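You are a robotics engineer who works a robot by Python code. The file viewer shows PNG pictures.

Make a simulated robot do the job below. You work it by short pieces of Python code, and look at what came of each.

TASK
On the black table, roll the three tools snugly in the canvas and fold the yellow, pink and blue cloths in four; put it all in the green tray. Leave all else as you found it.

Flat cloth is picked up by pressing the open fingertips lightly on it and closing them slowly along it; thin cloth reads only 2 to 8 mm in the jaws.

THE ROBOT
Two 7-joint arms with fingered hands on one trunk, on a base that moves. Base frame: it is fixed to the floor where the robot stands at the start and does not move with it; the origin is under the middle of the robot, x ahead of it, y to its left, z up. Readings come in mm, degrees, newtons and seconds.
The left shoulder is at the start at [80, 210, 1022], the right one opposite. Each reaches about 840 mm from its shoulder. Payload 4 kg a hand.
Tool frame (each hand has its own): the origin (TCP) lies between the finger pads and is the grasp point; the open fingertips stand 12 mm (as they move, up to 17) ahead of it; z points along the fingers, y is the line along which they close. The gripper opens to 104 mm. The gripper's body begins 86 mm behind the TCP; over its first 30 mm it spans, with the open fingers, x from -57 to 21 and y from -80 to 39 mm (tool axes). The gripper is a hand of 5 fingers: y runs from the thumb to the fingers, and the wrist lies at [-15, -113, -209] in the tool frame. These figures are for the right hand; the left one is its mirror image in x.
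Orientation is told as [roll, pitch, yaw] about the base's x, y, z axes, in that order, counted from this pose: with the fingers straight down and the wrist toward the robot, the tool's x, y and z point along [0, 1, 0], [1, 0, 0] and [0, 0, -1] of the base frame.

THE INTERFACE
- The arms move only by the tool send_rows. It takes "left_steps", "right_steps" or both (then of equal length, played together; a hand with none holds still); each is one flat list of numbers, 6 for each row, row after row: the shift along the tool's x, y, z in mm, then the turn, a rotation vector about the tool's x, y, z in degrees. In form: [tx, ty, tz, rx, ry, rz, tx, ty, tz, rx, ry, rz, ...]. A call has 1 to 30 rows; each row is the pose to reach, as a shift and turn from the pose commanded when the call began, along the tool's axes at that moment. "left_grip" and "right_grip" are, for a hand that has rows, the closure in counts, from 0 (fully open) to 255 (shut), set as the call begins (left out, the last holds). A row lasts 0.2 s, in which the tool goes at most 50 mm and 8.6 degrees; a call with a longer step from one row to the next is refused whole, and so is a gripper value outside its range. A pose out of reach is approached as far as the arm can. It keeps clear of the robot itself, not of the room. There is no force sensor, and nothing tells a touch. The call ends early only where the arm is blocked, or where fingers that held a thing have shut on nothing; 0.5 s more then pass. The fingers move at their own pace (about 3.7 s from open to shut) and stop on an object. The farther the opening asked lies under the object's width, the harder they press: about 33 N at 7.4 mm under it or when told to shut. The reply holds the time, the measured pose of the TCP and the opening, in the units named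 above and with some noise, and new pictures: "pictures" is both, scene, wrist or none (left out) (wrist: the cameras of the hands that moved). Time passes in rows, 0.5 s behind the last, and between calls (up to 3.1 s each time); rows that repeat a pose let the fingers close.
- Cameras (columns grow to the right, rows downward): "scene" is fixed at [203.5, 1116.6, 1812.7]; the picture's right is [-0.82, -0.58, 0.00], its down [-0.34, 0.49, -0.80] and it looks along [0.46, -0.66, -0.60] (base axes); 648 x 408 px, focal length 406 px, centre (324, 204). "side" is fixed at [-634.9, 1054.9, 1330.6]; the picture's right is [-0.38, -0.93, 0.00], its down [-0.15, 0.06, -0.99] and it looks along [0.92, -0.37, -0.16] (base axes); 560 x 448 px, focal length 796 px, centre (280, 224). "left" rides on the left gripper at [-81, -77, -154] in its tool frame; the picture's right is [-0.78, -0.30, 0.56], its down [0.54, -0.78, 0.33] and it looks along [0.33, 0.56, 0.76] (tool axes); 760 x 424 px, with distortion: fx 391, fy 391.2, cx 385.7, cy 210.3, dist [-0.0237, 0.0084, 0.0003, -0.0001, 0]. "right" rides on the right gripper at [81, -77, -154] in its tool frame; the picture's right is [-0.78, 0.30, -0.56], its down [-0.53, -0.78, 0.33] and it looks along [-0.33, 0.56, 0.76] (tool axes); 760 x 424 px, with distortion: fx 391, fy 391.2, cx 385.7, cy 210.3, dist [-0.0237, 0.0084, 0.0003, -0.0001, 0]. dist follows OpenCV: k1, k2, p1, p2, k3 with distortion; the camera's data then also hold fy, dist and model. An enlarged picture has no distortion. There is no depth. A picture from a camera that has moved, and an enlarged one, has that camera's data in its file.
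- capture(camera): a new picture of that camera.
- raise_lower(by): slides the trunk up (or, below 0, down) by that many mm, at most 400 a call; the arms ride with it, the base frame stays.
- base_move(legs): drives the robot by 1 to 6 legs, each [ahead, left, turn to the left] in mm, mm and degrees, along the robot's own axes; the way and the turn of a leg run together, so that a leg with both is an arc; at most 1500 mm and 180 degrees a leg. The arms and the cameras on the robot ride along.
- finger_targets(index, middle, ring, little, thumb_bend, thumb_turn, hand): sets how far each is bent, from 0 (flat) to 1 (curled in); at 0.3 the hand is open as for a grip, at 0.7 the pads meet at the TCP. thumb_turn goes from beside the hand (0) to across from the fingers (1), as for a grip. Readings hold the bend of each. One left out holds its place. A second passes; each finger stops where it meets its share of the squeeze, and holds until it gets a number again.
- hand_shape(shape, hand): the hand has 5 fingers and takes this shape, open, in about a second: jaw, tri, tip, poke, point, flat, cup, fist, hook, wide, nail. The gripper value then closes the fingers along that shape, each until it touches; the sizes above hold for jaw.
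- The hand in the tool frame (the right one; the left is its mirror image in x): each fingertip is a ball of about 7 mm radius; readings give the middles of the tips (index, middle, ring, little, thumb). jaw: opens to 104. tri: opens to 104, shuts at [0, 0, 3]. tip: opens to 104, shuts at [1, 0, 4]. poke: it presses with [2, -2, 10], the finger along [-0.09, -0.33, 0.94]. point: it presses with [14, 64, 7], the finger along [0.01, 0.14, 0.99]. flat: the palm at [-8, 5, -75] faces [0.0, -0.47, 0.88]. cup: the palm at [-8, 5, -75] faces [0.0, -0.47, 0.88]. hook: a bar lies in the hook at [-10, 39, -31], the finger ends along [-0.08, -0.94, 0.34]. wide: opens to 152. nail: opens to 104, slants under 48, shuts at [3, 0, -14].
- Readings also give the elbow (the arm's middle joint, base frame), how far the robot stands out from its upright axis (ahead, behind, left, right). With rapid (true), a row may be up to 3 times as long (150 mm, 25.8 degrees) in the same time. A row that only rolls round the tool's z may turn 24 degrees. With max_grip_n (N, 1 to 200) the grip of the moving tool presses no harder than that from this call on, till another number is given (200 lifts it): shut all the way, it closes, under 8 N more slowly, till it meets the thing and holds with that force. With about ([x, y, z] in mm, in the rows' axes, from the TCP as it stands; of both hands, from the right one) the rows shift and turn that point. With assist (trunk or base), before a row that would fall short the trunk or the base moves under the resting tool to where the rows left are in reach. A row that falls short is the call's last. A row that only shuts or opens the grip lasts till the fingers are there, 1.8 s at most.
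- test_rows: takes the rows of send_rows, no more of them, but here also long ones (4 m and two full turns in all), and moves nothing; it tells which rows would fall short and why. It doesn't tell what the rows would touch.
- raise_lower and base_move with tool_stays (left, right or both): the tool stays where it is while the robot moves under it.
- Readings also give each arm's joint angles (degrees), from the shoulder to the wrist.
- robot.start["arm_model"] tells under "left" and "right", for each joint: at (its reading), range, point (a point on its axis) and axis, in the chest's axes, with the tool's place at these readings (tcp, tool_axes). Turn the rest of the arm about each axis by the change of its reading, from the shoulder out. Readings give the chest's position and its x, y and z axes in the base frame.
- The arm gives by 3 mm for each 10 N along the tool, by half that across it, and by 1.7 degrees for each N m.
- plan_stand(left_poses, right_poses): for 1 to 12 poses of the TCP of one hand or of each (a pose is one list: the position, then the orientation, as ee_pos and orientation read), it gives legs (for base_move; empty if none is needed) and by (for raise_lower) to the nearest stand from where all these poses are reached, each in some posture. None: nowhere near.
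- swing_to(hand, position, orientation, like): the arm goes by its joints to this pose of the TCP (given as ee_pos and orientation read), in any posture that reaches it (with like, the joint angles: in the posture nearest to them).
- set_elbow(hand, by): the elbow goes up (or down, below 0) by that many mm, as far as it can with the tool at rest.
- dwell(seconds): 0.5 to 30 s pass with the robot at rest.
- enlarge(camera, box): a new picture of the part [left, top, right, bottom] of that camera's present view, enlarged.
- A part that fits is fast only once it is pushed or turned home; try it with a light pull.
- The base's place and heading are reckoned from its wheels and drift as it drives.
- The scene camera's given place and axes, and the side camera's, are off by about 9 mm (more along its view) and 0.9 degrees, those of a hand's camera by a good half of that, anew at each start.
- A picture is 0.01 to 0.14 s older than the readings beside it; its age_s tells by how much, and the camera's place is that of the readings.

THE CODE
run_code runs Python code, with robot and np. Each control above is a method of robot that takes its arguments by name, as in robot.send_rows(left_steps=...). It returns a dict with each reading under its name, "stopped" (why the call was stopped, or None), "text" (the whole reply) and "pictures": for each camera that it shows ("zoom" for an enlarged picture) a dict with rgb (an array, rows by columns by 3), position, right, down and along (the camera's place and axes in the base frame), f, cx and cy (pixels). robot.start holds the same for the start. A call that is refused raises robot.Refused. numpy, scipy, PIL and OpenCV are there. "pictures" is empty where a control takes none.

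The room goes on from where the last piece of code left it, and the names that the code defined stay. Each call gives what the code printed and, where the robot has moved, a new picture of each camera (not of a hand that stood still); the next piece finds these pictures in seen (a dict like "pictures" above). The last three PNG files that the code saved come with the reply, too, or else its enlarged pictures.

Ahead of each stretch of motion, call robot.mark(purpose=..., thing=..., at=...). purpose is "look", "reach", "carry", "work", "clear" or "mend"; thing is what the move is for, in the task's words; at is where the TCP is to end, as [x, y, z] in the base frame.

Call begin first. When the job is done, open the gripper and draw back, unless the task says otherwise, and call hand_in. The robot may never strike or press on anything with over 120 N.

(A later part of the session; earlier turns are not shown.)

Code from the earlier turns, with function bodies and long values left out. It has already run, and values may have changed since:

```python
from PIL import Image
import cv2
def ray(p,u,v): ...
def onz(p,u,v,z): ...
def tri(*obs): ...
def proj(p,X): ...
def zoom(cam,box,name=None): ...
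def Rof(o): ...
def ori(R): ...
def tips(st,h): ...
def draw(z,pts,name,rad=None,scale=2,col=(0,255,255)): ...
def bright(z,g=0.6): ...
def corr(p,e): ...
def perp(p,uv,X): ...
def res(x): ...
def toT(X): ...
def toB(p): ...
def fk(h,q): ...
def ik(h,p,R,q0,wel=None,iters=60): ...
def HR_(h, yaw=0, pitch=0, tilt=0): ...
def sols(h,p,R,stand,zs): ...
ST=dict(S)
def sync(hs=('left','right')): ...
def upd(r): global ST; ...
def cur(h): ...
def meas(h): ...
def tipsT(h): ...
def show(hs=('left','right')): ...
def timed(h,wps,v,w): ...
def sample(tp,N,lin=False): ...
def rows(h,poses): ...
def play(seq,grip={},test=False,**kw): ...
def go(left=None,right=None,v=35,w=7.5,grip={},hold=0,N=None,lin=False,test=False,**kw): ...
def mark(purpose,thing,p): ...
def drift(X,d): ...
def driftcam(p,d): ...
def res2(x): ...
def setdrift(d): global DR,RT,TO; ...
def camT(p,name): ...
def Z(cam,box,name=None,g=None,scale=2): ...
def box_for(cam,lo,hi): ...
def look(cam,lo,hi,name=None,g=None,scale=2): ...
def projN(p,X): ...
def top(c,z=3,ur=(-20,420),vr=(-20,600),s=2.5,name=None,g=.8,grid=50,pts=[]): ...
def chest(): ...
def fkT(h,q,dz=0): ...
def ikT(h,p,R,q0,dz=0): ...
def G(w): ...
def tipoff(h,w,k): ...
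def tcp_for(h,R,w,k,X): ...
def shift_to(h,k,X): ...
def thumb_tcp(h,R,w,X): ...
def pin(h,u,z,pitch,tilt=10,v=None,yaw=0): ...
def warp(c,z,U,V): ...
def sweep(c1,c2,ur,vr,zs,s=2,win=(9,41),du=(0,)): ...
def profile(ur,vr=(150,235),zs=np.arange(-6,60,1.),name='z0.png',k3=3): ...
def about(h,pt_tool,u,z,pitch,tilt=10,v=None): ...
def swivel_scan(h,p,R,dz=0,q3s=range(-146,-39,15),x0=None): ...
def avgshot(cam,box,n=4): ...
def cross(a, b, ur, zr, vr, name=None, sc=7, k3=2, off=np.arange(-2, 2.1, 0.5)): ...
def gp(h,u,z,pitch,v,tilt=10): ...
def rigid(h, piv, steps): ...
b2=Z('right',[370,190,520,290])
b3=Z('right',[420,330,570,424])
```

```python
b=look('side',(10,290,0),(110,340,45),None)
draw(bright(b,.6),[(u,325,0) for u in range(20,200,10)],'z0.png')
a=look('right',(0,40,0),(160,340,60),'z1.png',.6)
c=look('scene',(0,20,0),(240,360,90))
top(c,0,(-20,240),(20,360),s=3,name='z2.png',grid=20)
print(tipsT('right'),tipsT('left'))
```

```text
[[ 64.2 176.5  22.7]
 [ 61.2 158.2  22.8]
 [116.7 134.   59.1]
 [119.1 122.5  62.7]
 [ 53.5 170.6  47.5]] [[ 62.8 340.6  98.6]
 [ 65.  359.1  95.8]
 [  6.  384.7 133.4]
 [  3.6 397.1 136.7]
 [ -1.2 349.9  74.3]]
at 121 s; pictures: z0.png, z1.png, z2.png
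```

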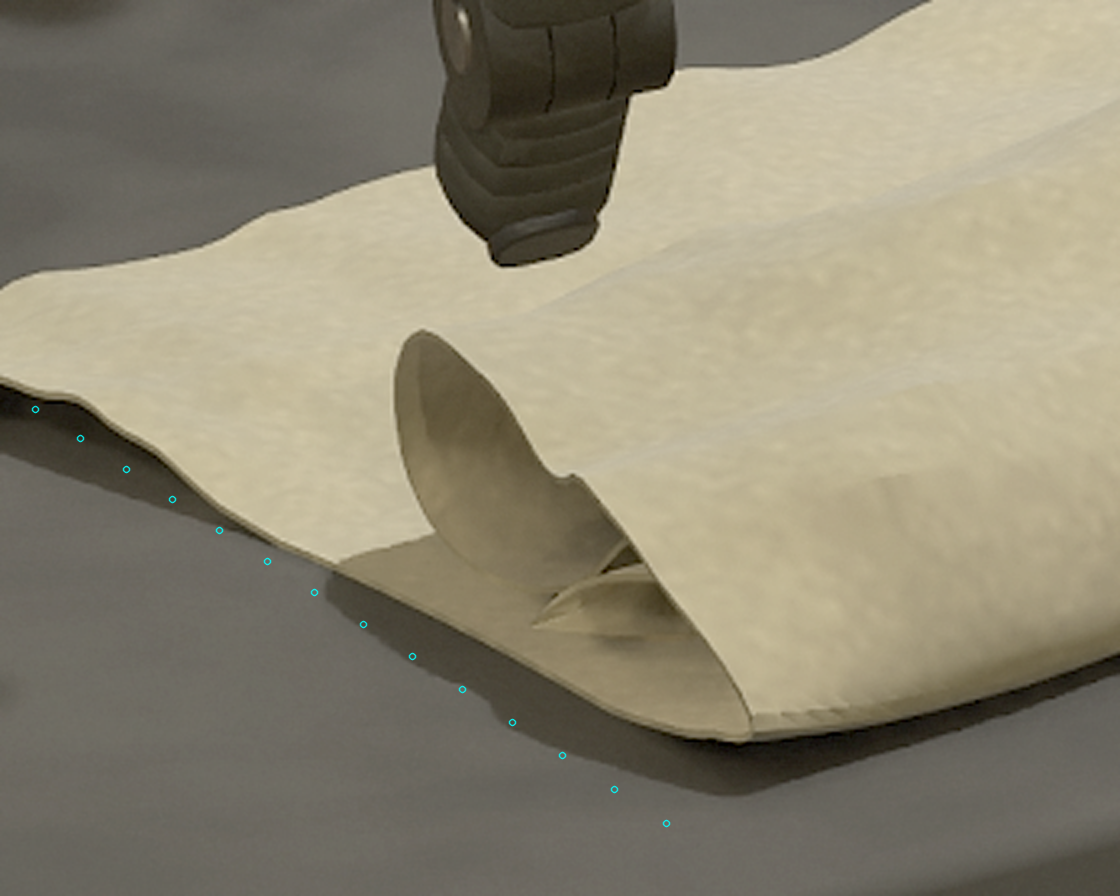

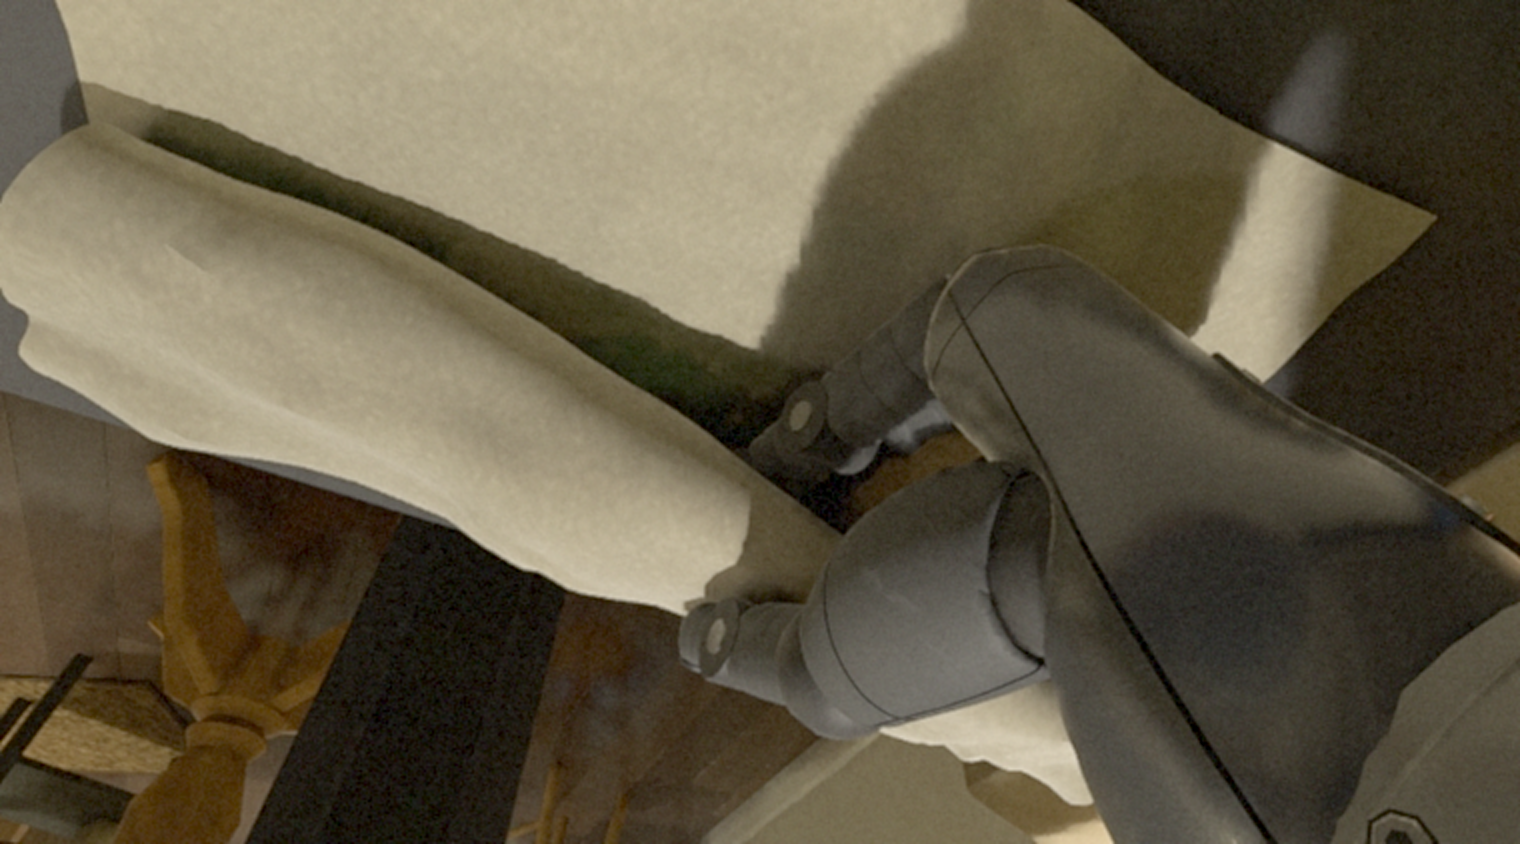

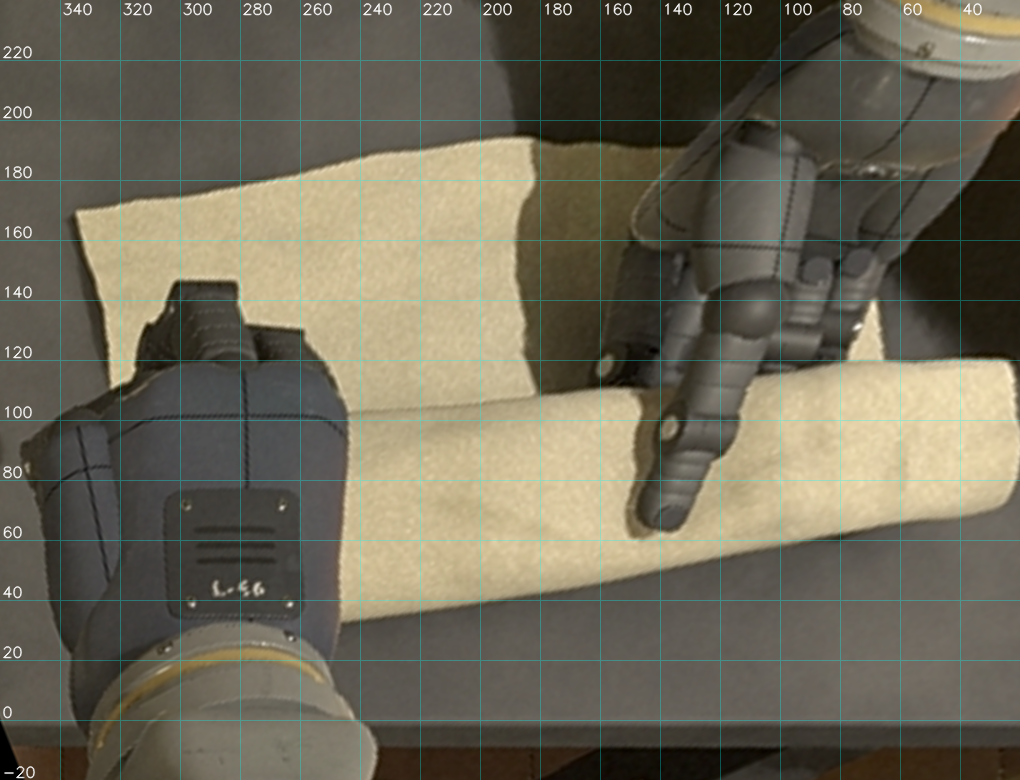

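```python
a=look('left',(20,170,0),(120,330,50))
b=look('right',(20,170,0),(120,330,50))
def hmap(a,b,ur,vr,zs,s=2,win=9,name=None,du=0,dv=0):
    G_=[np.log(cv2.cvtColor(c['rgb'],cv2.COLOR_RGB2GRAY).astype(np.float32)+8) for c in(a,b)]
    U,V=np.meshgrid(np.arange(ur[1],ur[0],-1/s),np.arange(vr[1],vr[0],-1/s),indexing='ij');C=[]
    for z in zs:
        I=[]
        for c,g,d in zip((a,b),G_,((0,0,0),(du,dv,0))):
            x,y=projN(c,np.stack([U,V,np.full_like(U,z)],-1)+d)
            i=cv2.remap(g,(x-.5).astype(np.float32),(y-.5).astype(np.float32),cv2.INTER_LINEAR)
            I.append(cv2.GaussianBlur(i,(0,0),.5*s)-cv2.GaussianBlur(i,(0,0),2.5*s))
        f=lambda x:cv2.GaussianBlur(x,(0,0),win*s/2)
        C.append(f(I[0]*I[1])/np.sqrt(f(I[0]**2)*f(I[1]**2)+1e-12))
    C=np.array(C);return U,V,np.array(zs)[C.argmax(0)],C.max(0)
best=None
for du in(-2,-1,0,1,2):
  for dv in(-2,-1,0,1,2):
    U,V,H,C=hmap(a,b,(40,170),(190,320),np.arange(-4,56,1.),s=1.5,du=du,dv=dv)
    sc=np.mean(C.clip(0)**3)
    if best is None or sc>best[0]: best=(sc,du,dv)
print(best)
U,V,H,C=hmap(a,b,(20,170),(180,330),np.arange(-4,56,.5),du=best[1],dv=best[2])
np.set_printoptions(linewidth=200)
for v in range(190,325,15):
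    j=np.argmin(abs(V[0]-v));print(v,' '.join('%3d/%d'%(H[np.argmin(abs(U[:,0]-u)),j],10*C[np.argmin(abs(U[:,0]-u)),j]) for u in range(35,140,7)))
print('   ',' '.join('%5d'%u for u in range(35,140,7)))
draw(bright(a,.8),[],'z0.png');draw(bright(b,.8),[],'z1.png')
```

```text
(np.float32(0.12402344), 1, -2)
190  30/8  30/8  30/3  29/2  44/3  48/7  49/7   6/3  26/2  37/1  25/1  25/2  53/2   7/2   7/6
205  29/3  29/4  44/4  44/3  13/2   4/2   4/4  14/3  34/4  34/3  21/3  21/2  44/1   9/4   9/8
220   3/3   3/3  38/2  45/3  45/2  13/3  25/2   5/3  -2/3  -2/3  17/4  17/4  17/3   9/5   9/6
235  20/4  20/4  43/3  43/3  54/1  54/3  54/3   5/3   5/3  19/3  15/3  54/2  54/3   7/4   7/4
250  19/3  17/3  16/2  38/2  52/3  53/3  38/3  39/1  39/2  44/1  13/3  53/4  53/6   5/6  53/4
265  15/7  15/3  35/1  41/2  51/3  36/4  41/4  41/2  15/3  15/6  15/5  50/4  50/5  50/5  32/5
280  14/8  14/3  35/2  -2/2  51/3  51/3  40/1  34/2  15/2  15/4  15/3  49/5  49/6  49/6  35/6
295  15/6  11/3  16/4  27/2  43/2  15/2  30/3  32/2  15/1  15/4  15/3  36/2  37/2  37/6  37/7
310  36/7  35/8  35/7  32/6  31/7  30/8  28/8  26/5  24/5  22/2  10/2  16/2  16/2  21/2  39/2
       35    42    49    56    63    70    77    84    91    98   105   112   119   126   133
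at 121 s; pictures: z0.png, z1.png
```

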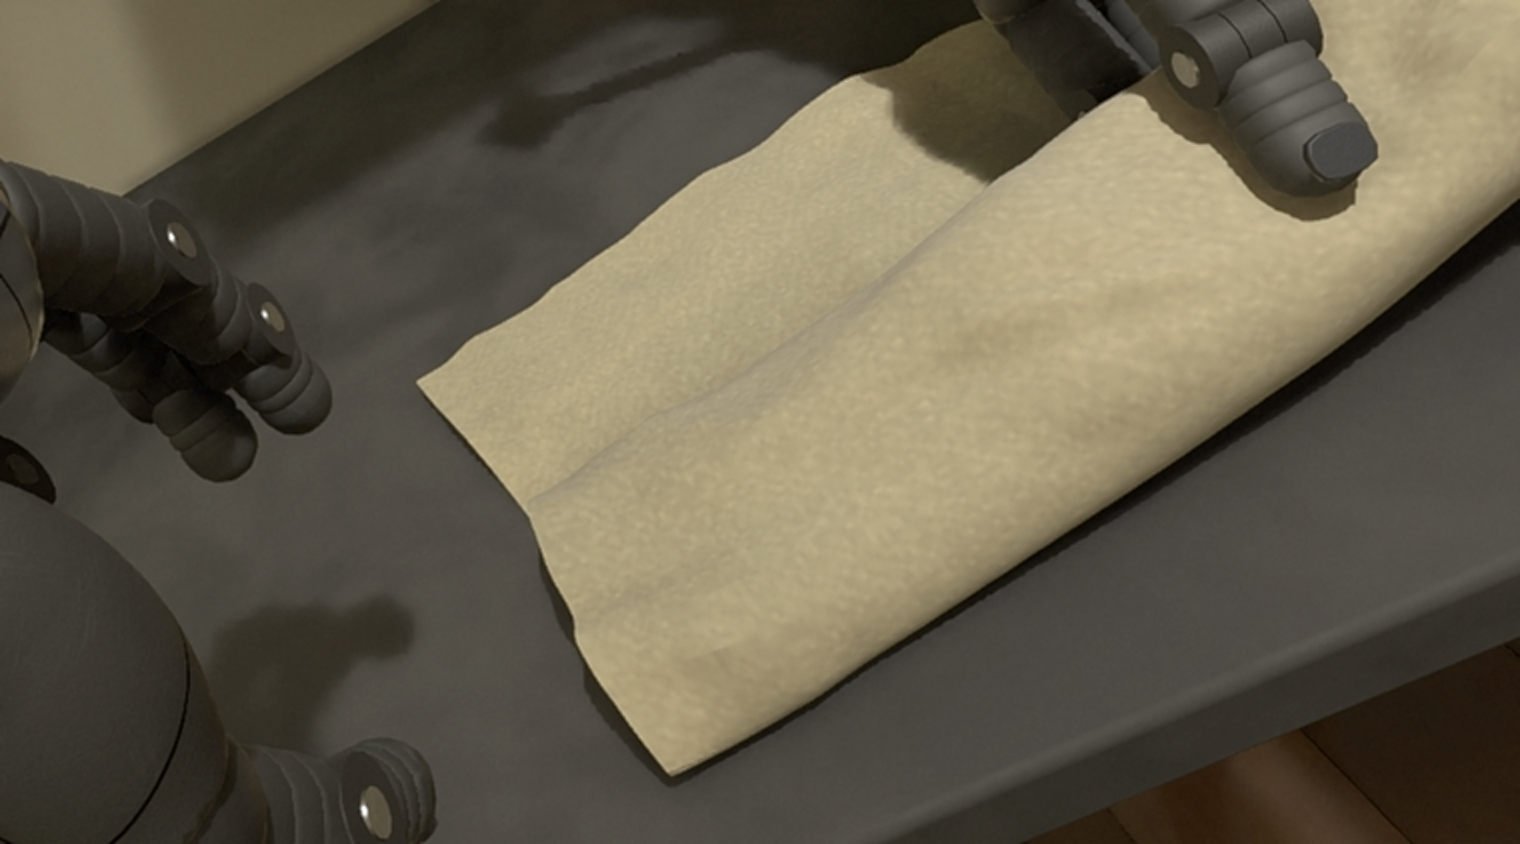

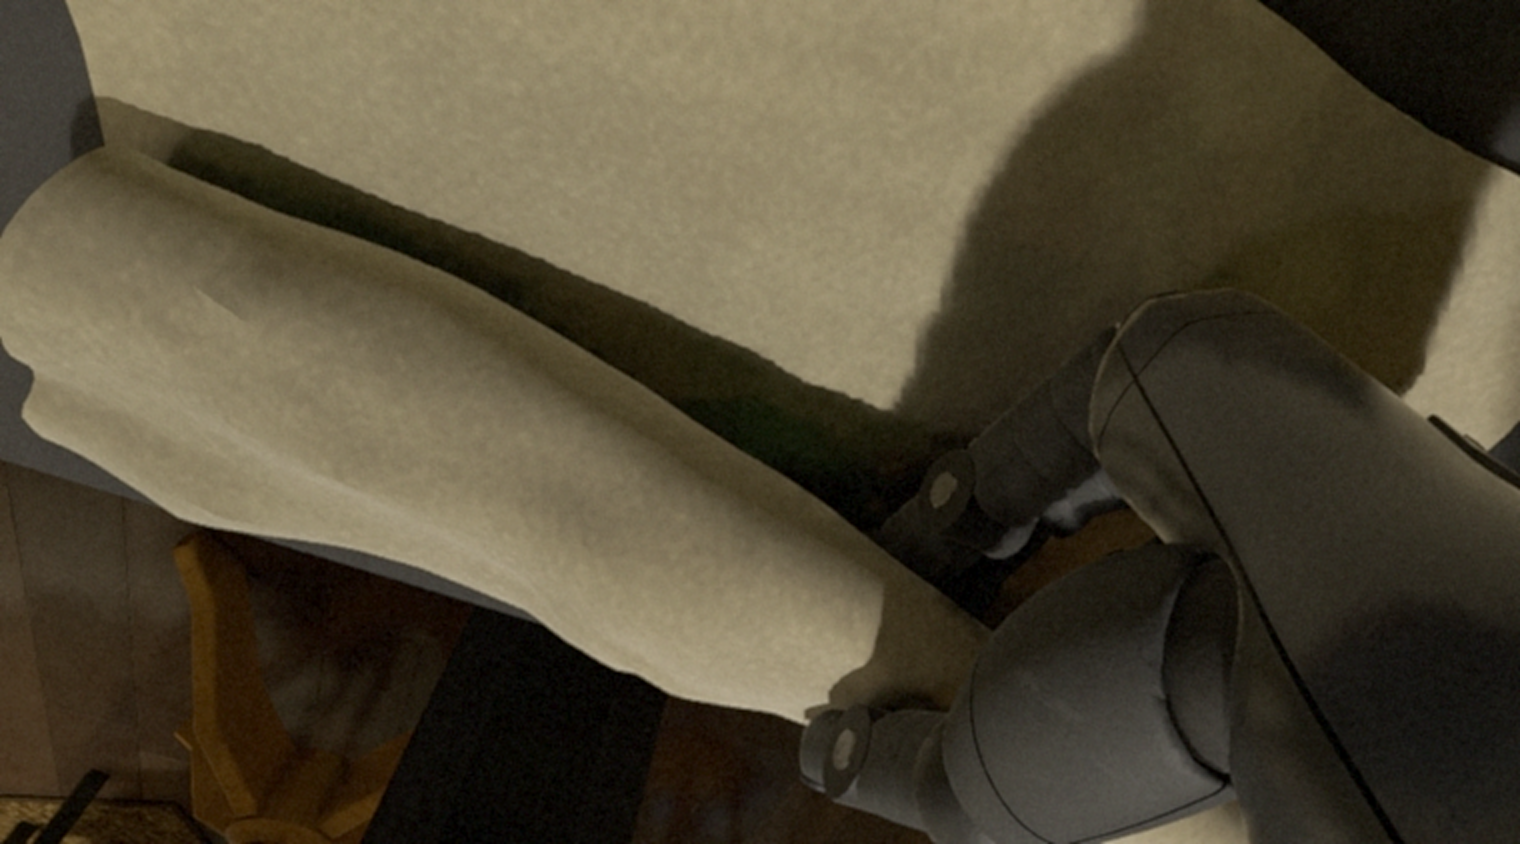

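```python
def section(cams,v,ur=(10,130),zr=(-10,70),s=5,name='z0.png',g=.7,pts=[]):
    U,Zz=np.meshgrid(np.arange(ur[0],ur[1],1/s),np.arange(zr[1],zr[0],-1/s));out=[]
    for c in cams:
        x,y=projN(c,np.stack([U,np.full_like(U,v),Zz],-1))
        im=cv2.remap(bright(c,g)['rgb'],(x-.5).astype(np.float32),(y-.5).astype(np.float32),cv2.INTER_CUBIC);ov=im.copy()
        for u in range(int(np.ceil(ur[0]/10))*10,int(ur[1]),10):
            X=int((u-ur[0])*s);cv2.line(ov,(X,0),(X,im.shape[0]),(0,255,255),1)
            for q in(im,ov): cv2.putText(q,str(u),(X+2,12),0,.4,(255,255,255),1)
        for z in range(int(np.ceil(zr[0]/10))*10,int(zr[1]),10):
            Y=int((zr[1]-z)*s);cv2.line(ov,(0,Y),(im.shape[1],Y),(0,255,255),1)
            for q in(im,ov): cv2.putText(q,str(z),(2,Y-2),0,.4,(255,255,255),1)
        im=cv2.addWeighted(im,.75,ov,.25,0)
        for p in pts: cv2.circle(im,(int((p[0]-ur[0])*s),int((zr[1]-p[1])*s)),int(7*s),(255,0,255),1,cv2.LINE_AA)
        out.append(im)
    if len(out)%2: out.append(out[0]*0)
    Image.fromarray(np.vstack([np.hstack(out[i:i+2]) for i in range(0,len(out),2)])).save(name)
sc_=look('scene',(10,150,0),(130,330,60));sd_=look('side',(10,150,0),(130,330,60))
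section([a,b,sc_,sd_],222,name='z0.png')
section([a,b,sc_,sd_],260,name='z1.png')
print(a['position'],b['position'])
```

```text
[-104.7  295.7  223.5] [195.4 229.9 148.5]
at 121 s; pictures: z0.png, z1.png
```

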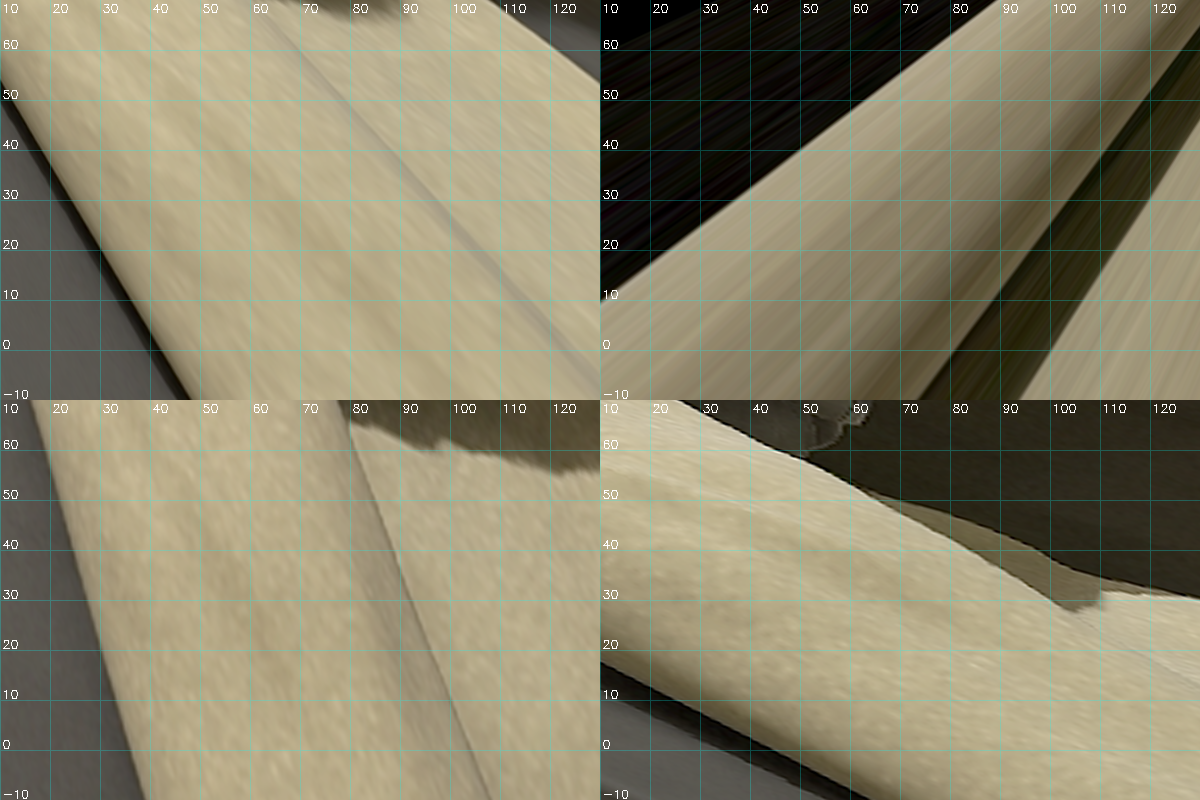

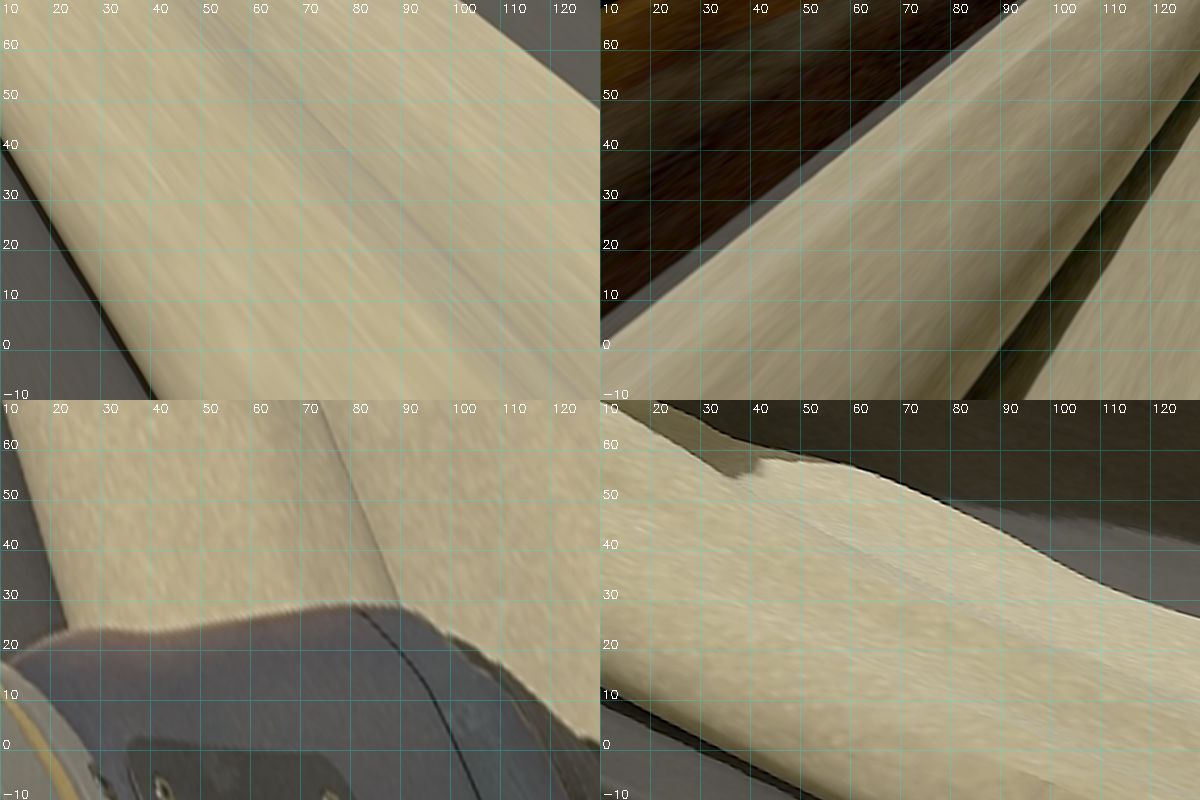

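```python
print({k:ST[k] for k in ST if k not in('pictures','text','arm_model')})
mark('reach','canvas roll with the tools',(65,222,24))
go(left=[gp('left',52,88,15,275),gp('left',62,62,11,228,),gp('left',65,24.5,10,222)+(16,)],v=38,grip={'left':G(78)})
show(('left','right'));print(tipsT('left'))
a=look('left',(10,150,0),(130,300,60),'z0.png');b=look('right',(10,150,0),(130,300,60),'z1.png');c=look('side',(10,120,0),(130,340,90),'z2.png')
```

```text
{'stopped': None, 't': 120.9, 'left_ee_pos': [665.9, 754.0, 889.2], 'left_orientation': [-10.0, -20.0, 13.6], 'left_opening': 54.8, 'left_shape': 'tri', 'left_bend': [0.49, 0.48, 0.95, 0.96, 0.49, 1.0], 'left_fingertips': [[-9.3, 33.9, 4.0], [9.5, 35.0, 4.1], [25.1, -7.6, -55.0], [36.6, -8.7, -61.0], [0.1, -34.6, 3.3]], 'left_joint angles': [73.9, 71.7, -127.1, 142.4, -7.9, -67.4, 93.4], 'left_elbow': [357.0, 1034.0, 1060.0], 'right_ee_pos': [743.6, 584.5, 829.4], 'right_orientation': [-14.3, 68.0, -11.1], 'right_opening': 0.6, 'right_shape': 'tri', 'right_bend': [0.67, 0.7, 1.0, 1.0, 0.69, 1.0], 'right_fingertips': [[9.2, 4.2, 5.3], [-9.3, 6.0, 5.2], [-25.3, -5.0, -62.6], [-36.4, -5.7, -67.9], [-1.0, -21.5, 5.2]], 'right_joint angles': [11.9, 72.1, -87.1, 54.6, 97.1, -103.9, 58.1], 'right_elbow': [751.0, 329.0, 1049.0], 'trunk travel left (down, up)': [-518.0, 322.0], 'robot x, y, heading': [334.8, 522.6, 13.9], 'stands out': [620.0, 270.0, 550.0, 360.0], 'chest position': [338.7, 523.8, 1142.3], 'chest axes': [[0.9698, 0.244, -0.0025], [-0.244, 0.9698, -0.0011], [0.0021, 0.0016, 1.0]], "left joints allow a turn about the tool's z of": [60.0, -40.0], "right joints allow a turn about the tool's z of": [40.0, -110.0]}
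left t 123.0 pos [ 65.2 222.1  23.5] err [ 0.2  0.1 -1. ] rot err [0.2 0.2 0.1] open 79.6 elbow [-74. 571. 175.] q [  34.   55. -108.  119.    4.  -84.   93.]
right t 123.0 pos [ 65.6 167.1  29. ] err [0.3 1.1 0.8] rot err [-0.1 -0.1  0.1] open 0.0 elbow [ 13. -83. 249.] q [  12.   72.  -87.   55.   97. -104.   58.]
[[110.6 212.6  29.2]
 [112.6 230.4  25.5]
 [ 49.2 256.1  71.4]
 [ 47.4 268.5  75.1]
 [ 18.9 220.9  12.9]]
at 123 s; pictures: scene, left, side, z0.png, z1.png, z2.png
```

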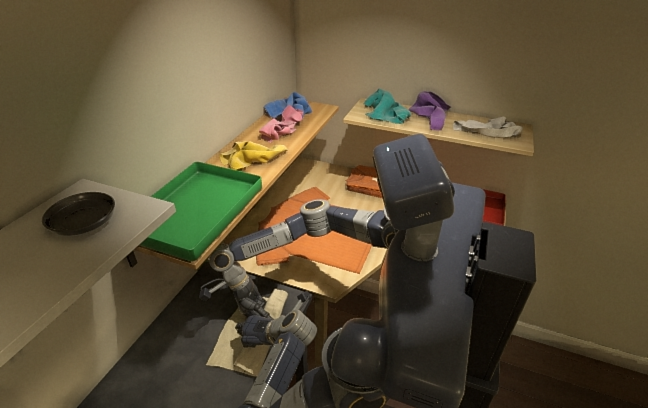

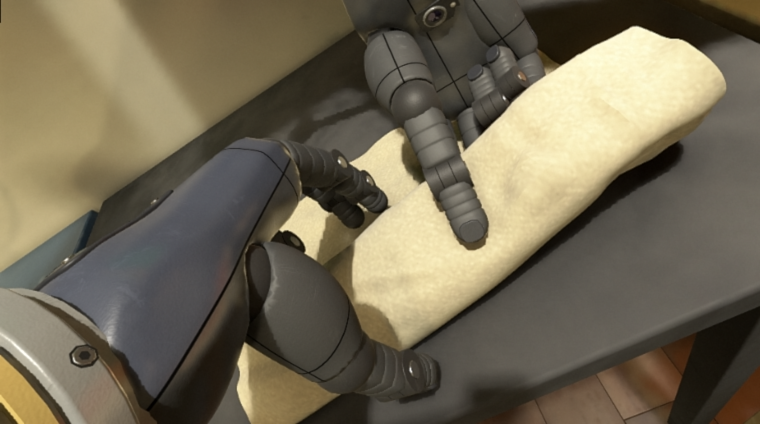

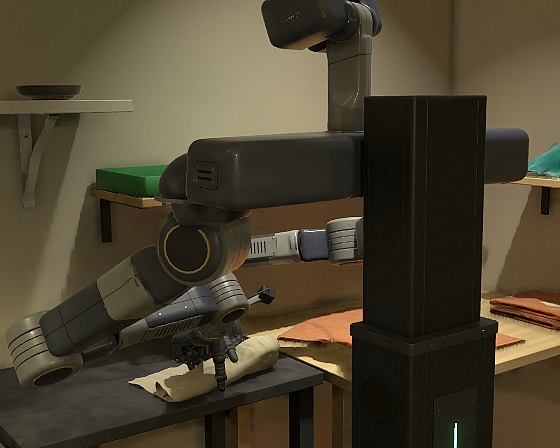

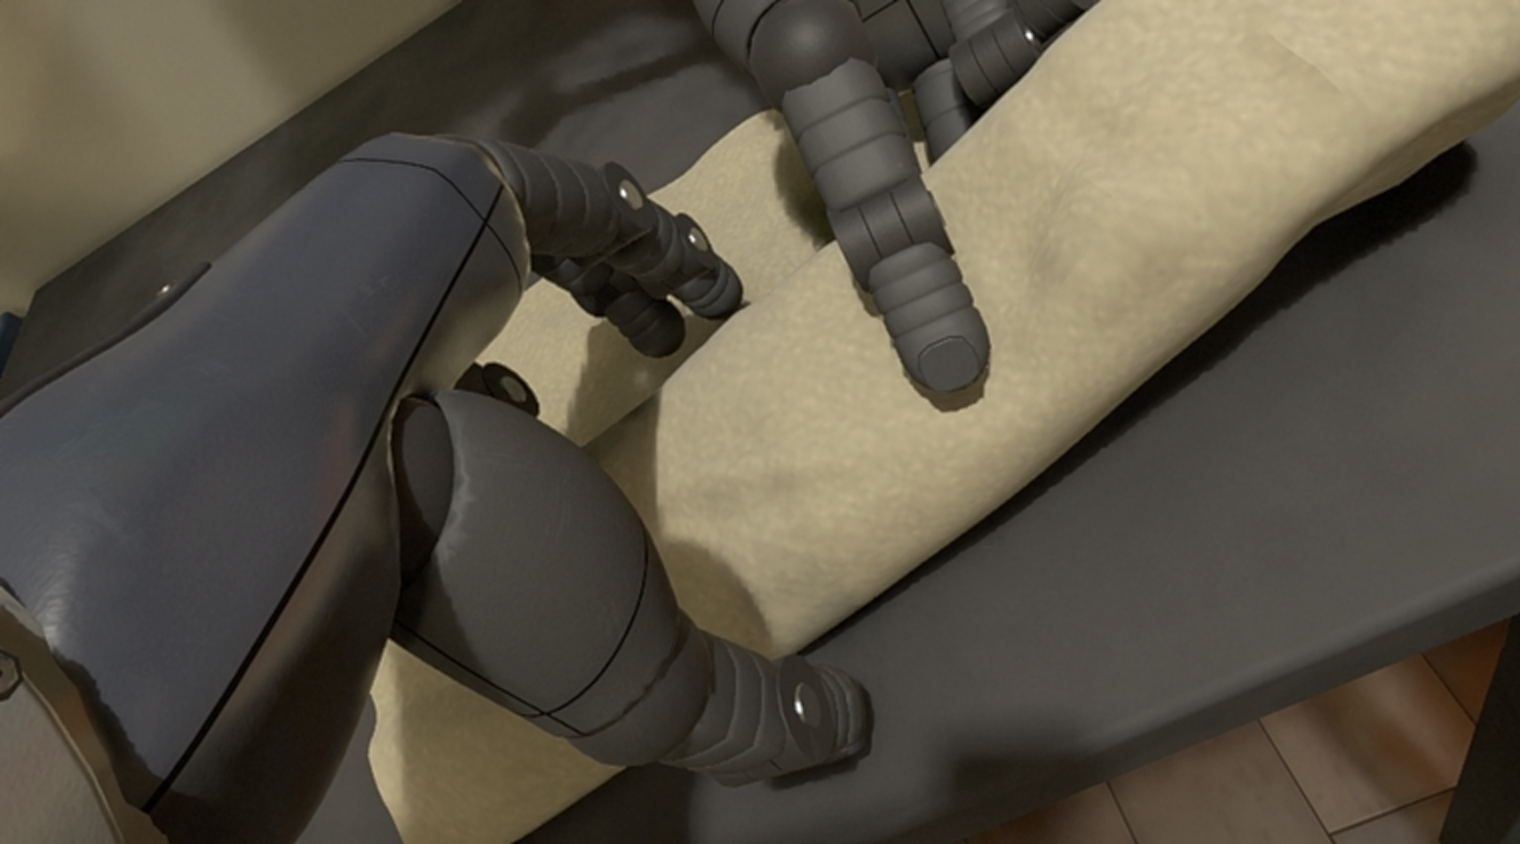

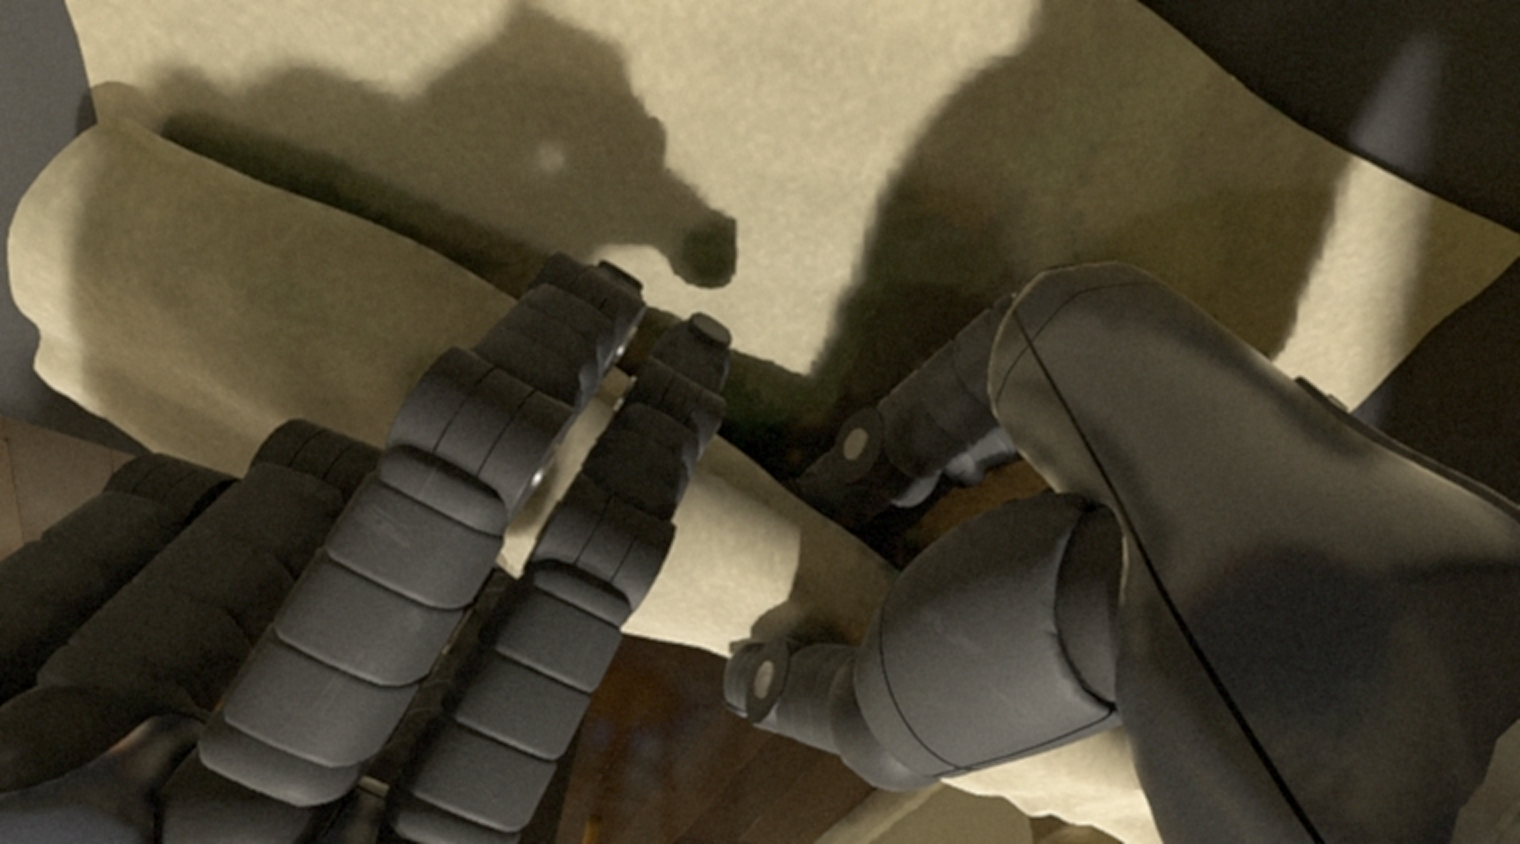

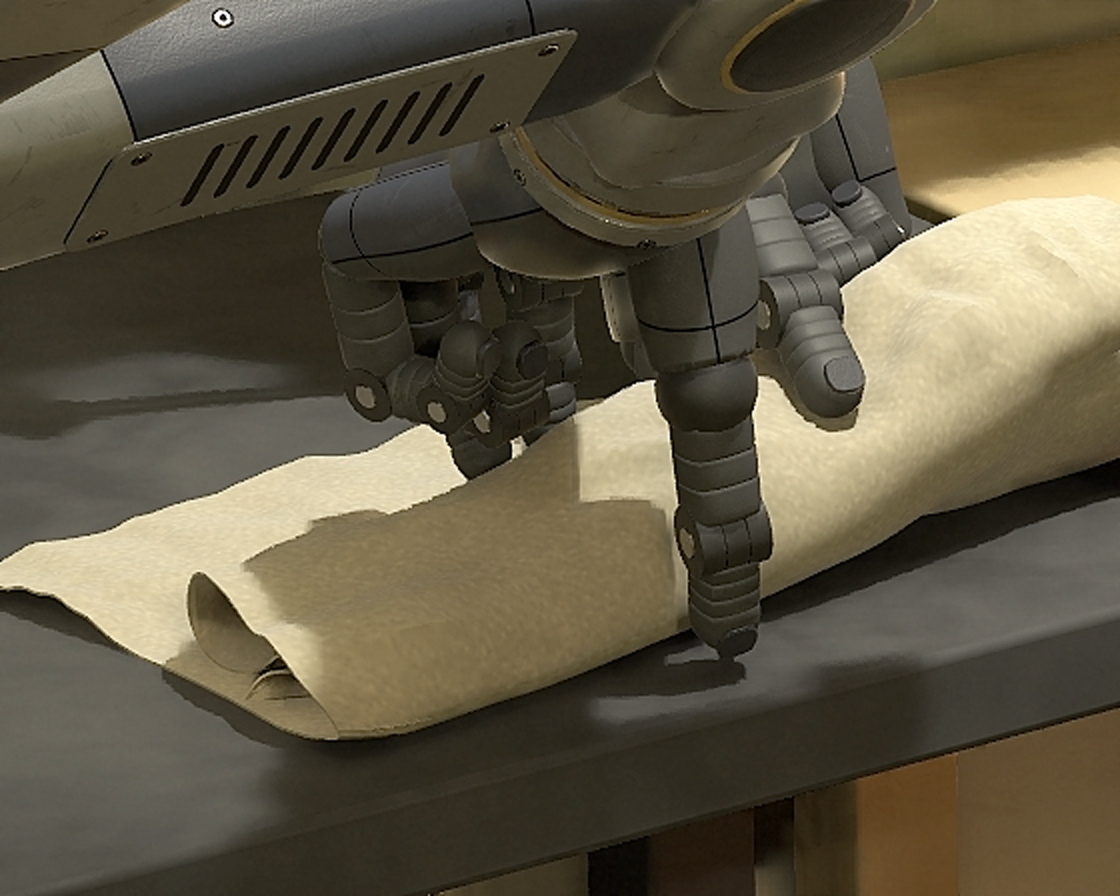

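```python
go(left=[gp('left',67,23,4,222)],N=3,hold=7,grip={'left':255},max_grip_n=10)
show(('left','right'));print(tipsT('left'),ST['left_bend'],tipsT('right'))
a=look('left',(10,150,0),(130,300,60),'z0.png');b=look('right',(10,150,0),(130,300,60),'z1.png');c=look('side',(10,120,0),(130,340,90),'z2.png')
```

```text
left t 125.5 pos [ 67.2 222.6  22.6] err [ 0.2  0.6 -0.4] rot err [0.1 0.2 0.1] open 27.0 elbow [-68. 571. 182.] q [  34.   57. -103.  118.   14.  -83.   90.]
right t 125.5 pos [ 65.6 167.   29.1] err [0.2 1.  0.9] rot err [-0.   0.   0.2] open 0.0 elbow [ 13. -83. 249.] q [  12.   72.  -87.   55.   97. -104.   58.]
[[ 85.7 211.7  19.1]
 [ 80.9 231.1  16.8]
 [ 56.3 256.8  71.9]
 [ 54.9 269.1  75.7]
 [ 33.5 222.1  17.3]] [0.6, 0.64, 0.95, 0.96, 0.51, 1.0] [[ 64.5 175.9  22.4]
 [ 60.9 159.6  23.5]
 [119.2 133.2  58.8]
 [120.7 120.9  62.2]
 [ 54.5 170.1  46.7]]
at 127 s; pictures: scene, left, side, z0.png, z1.png, z2.png
```

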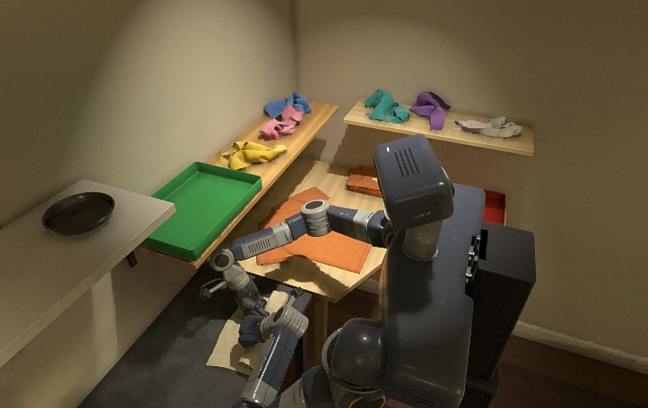

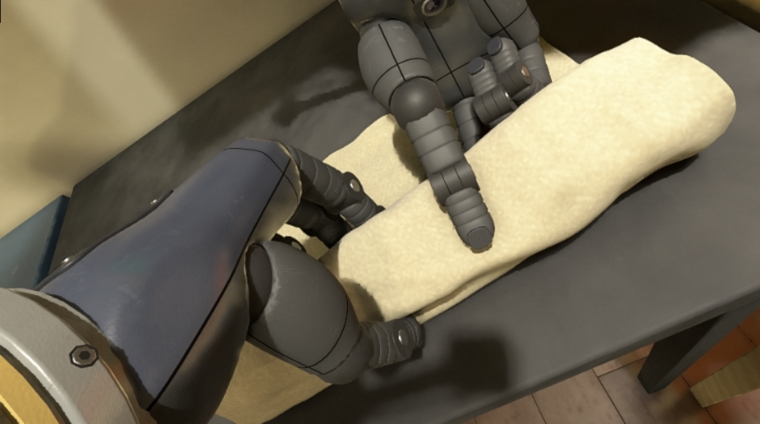

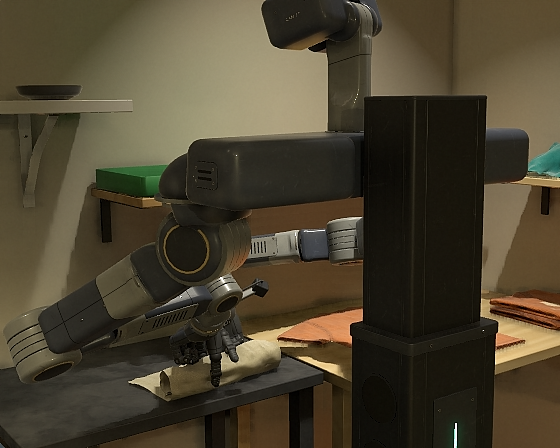

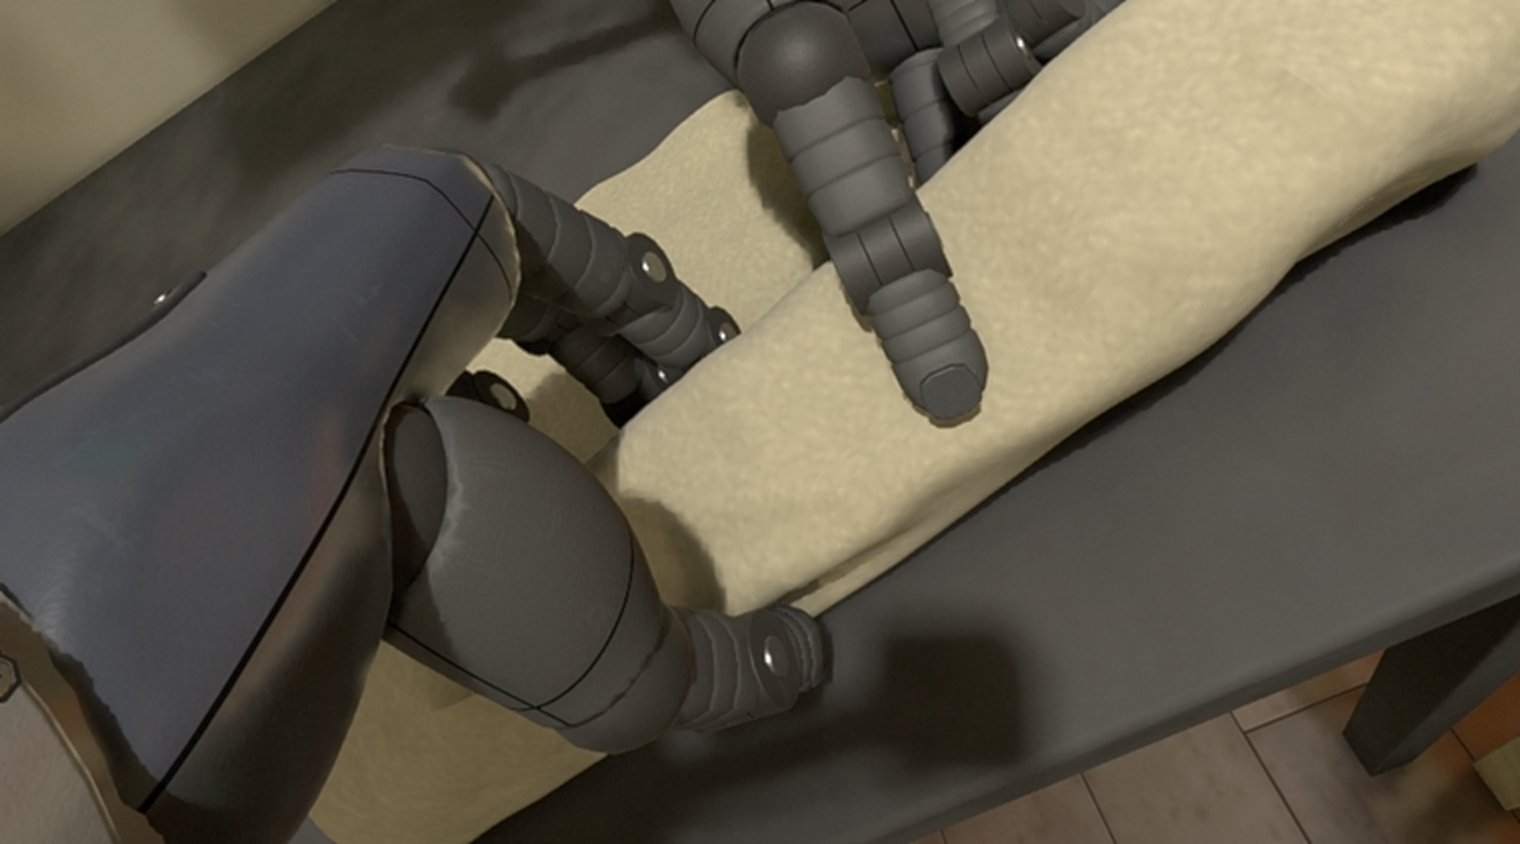

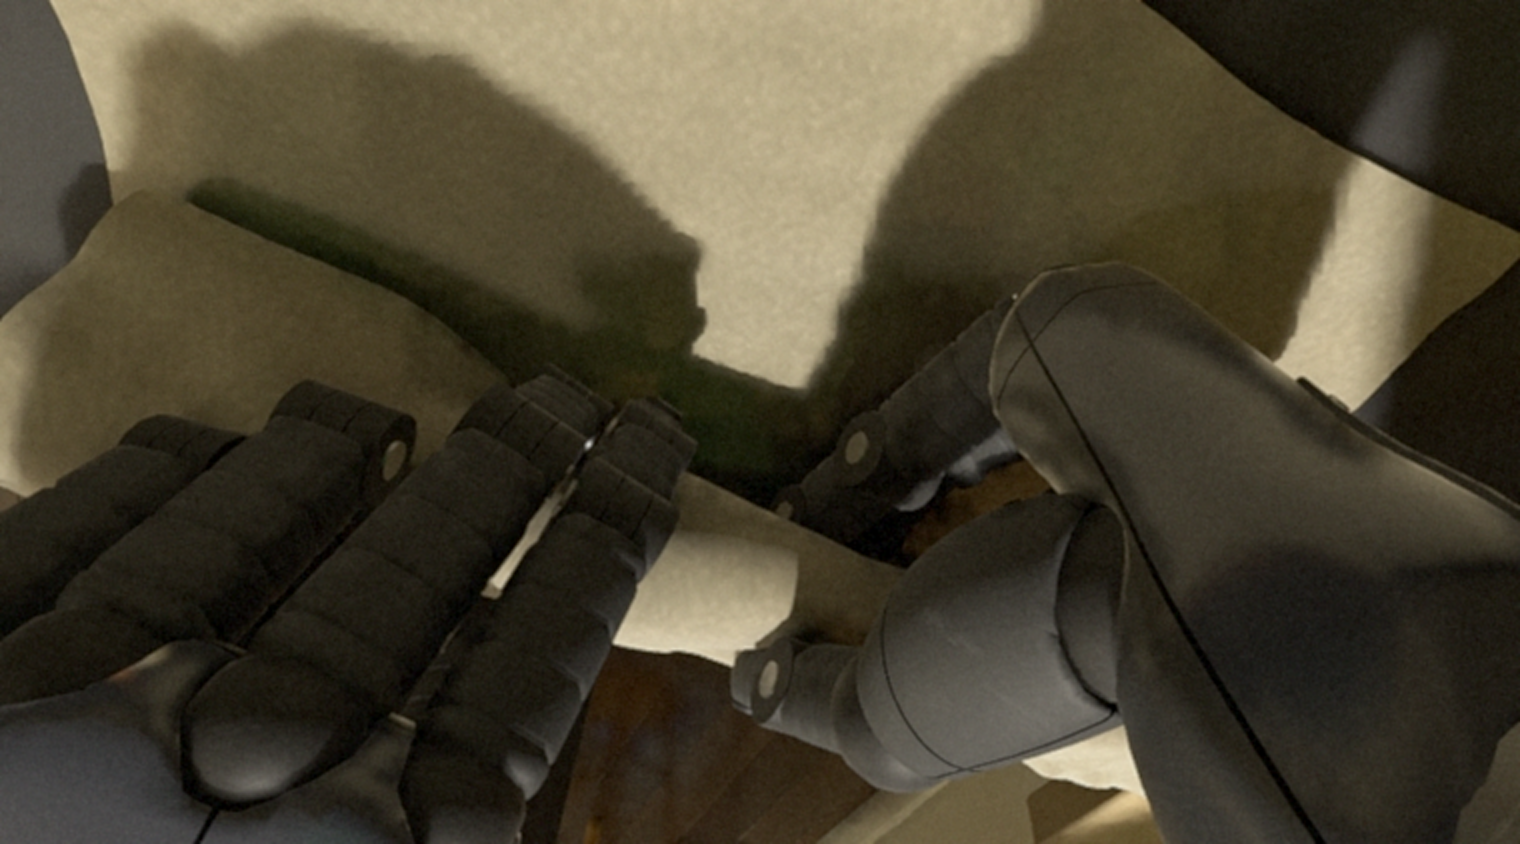

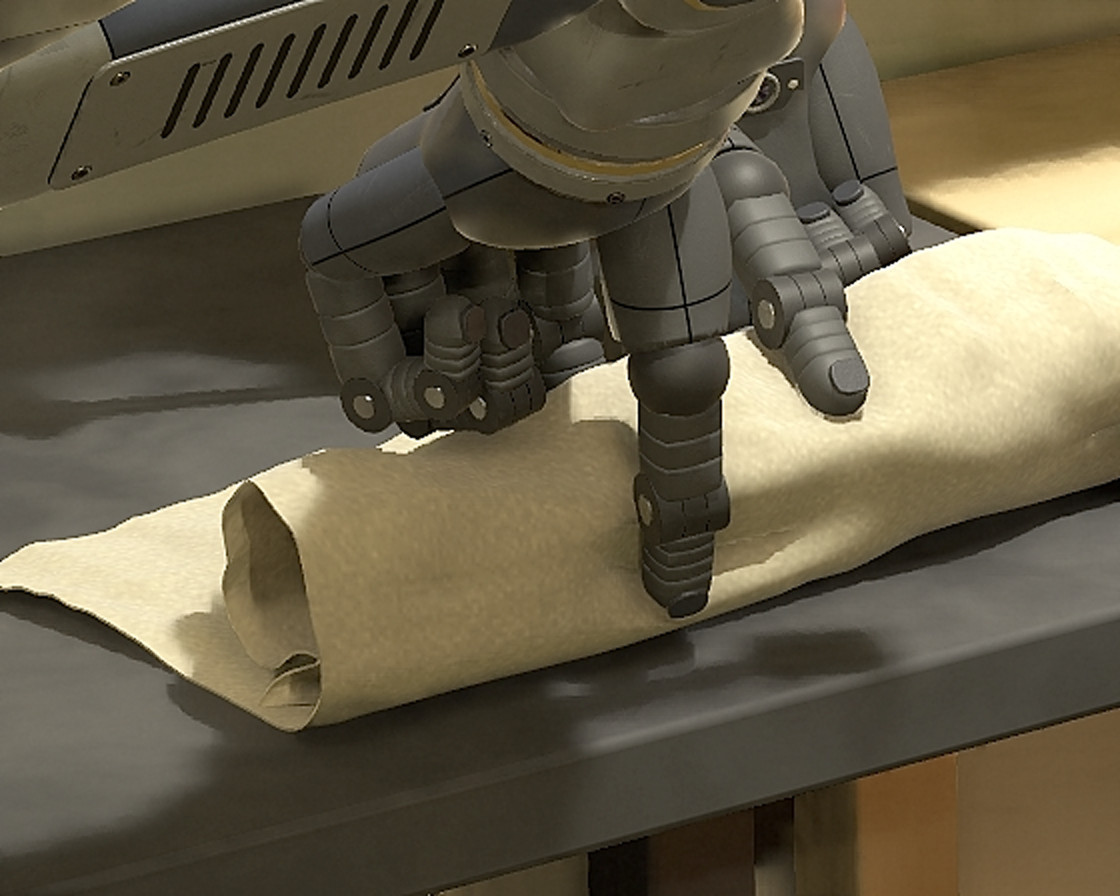

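```python
r=robot.capture(camera='left');print([k for k in r])
upd(r);print(tipsT('left'),ST['left_bend'],ST['left_opening'],ST['t'])
a=look('left',(10,60,0),(130,300,60));b=look('right',(10,150,0),(130,330,60));sd_=look('side',(10,40,0),(130,340,90));sc_=look('scene',(0,40,0),(200,340,60),'z2.png')
section([a,b,sc_,sd_],195,name='z0.png')
look('side',(10,290,0),(110,340,45),'z1.png',.55);
```

```text
['stopped', 'text', 'taken', 'pictures']
[[ 85.7 211.7  19.1]
 [ 80.9 231.1  16.8]
 [ 56.3 256.8  71.9]
 [ 54.9 269.1  75.7]
 [ 33.5 222.1  17.3]] [0.6, 0.64, 0.95, 0.96, 0.51, 1.0] 27.0 125.5
at 127 s; pictures: z2.png, z0.png, z1.png
```

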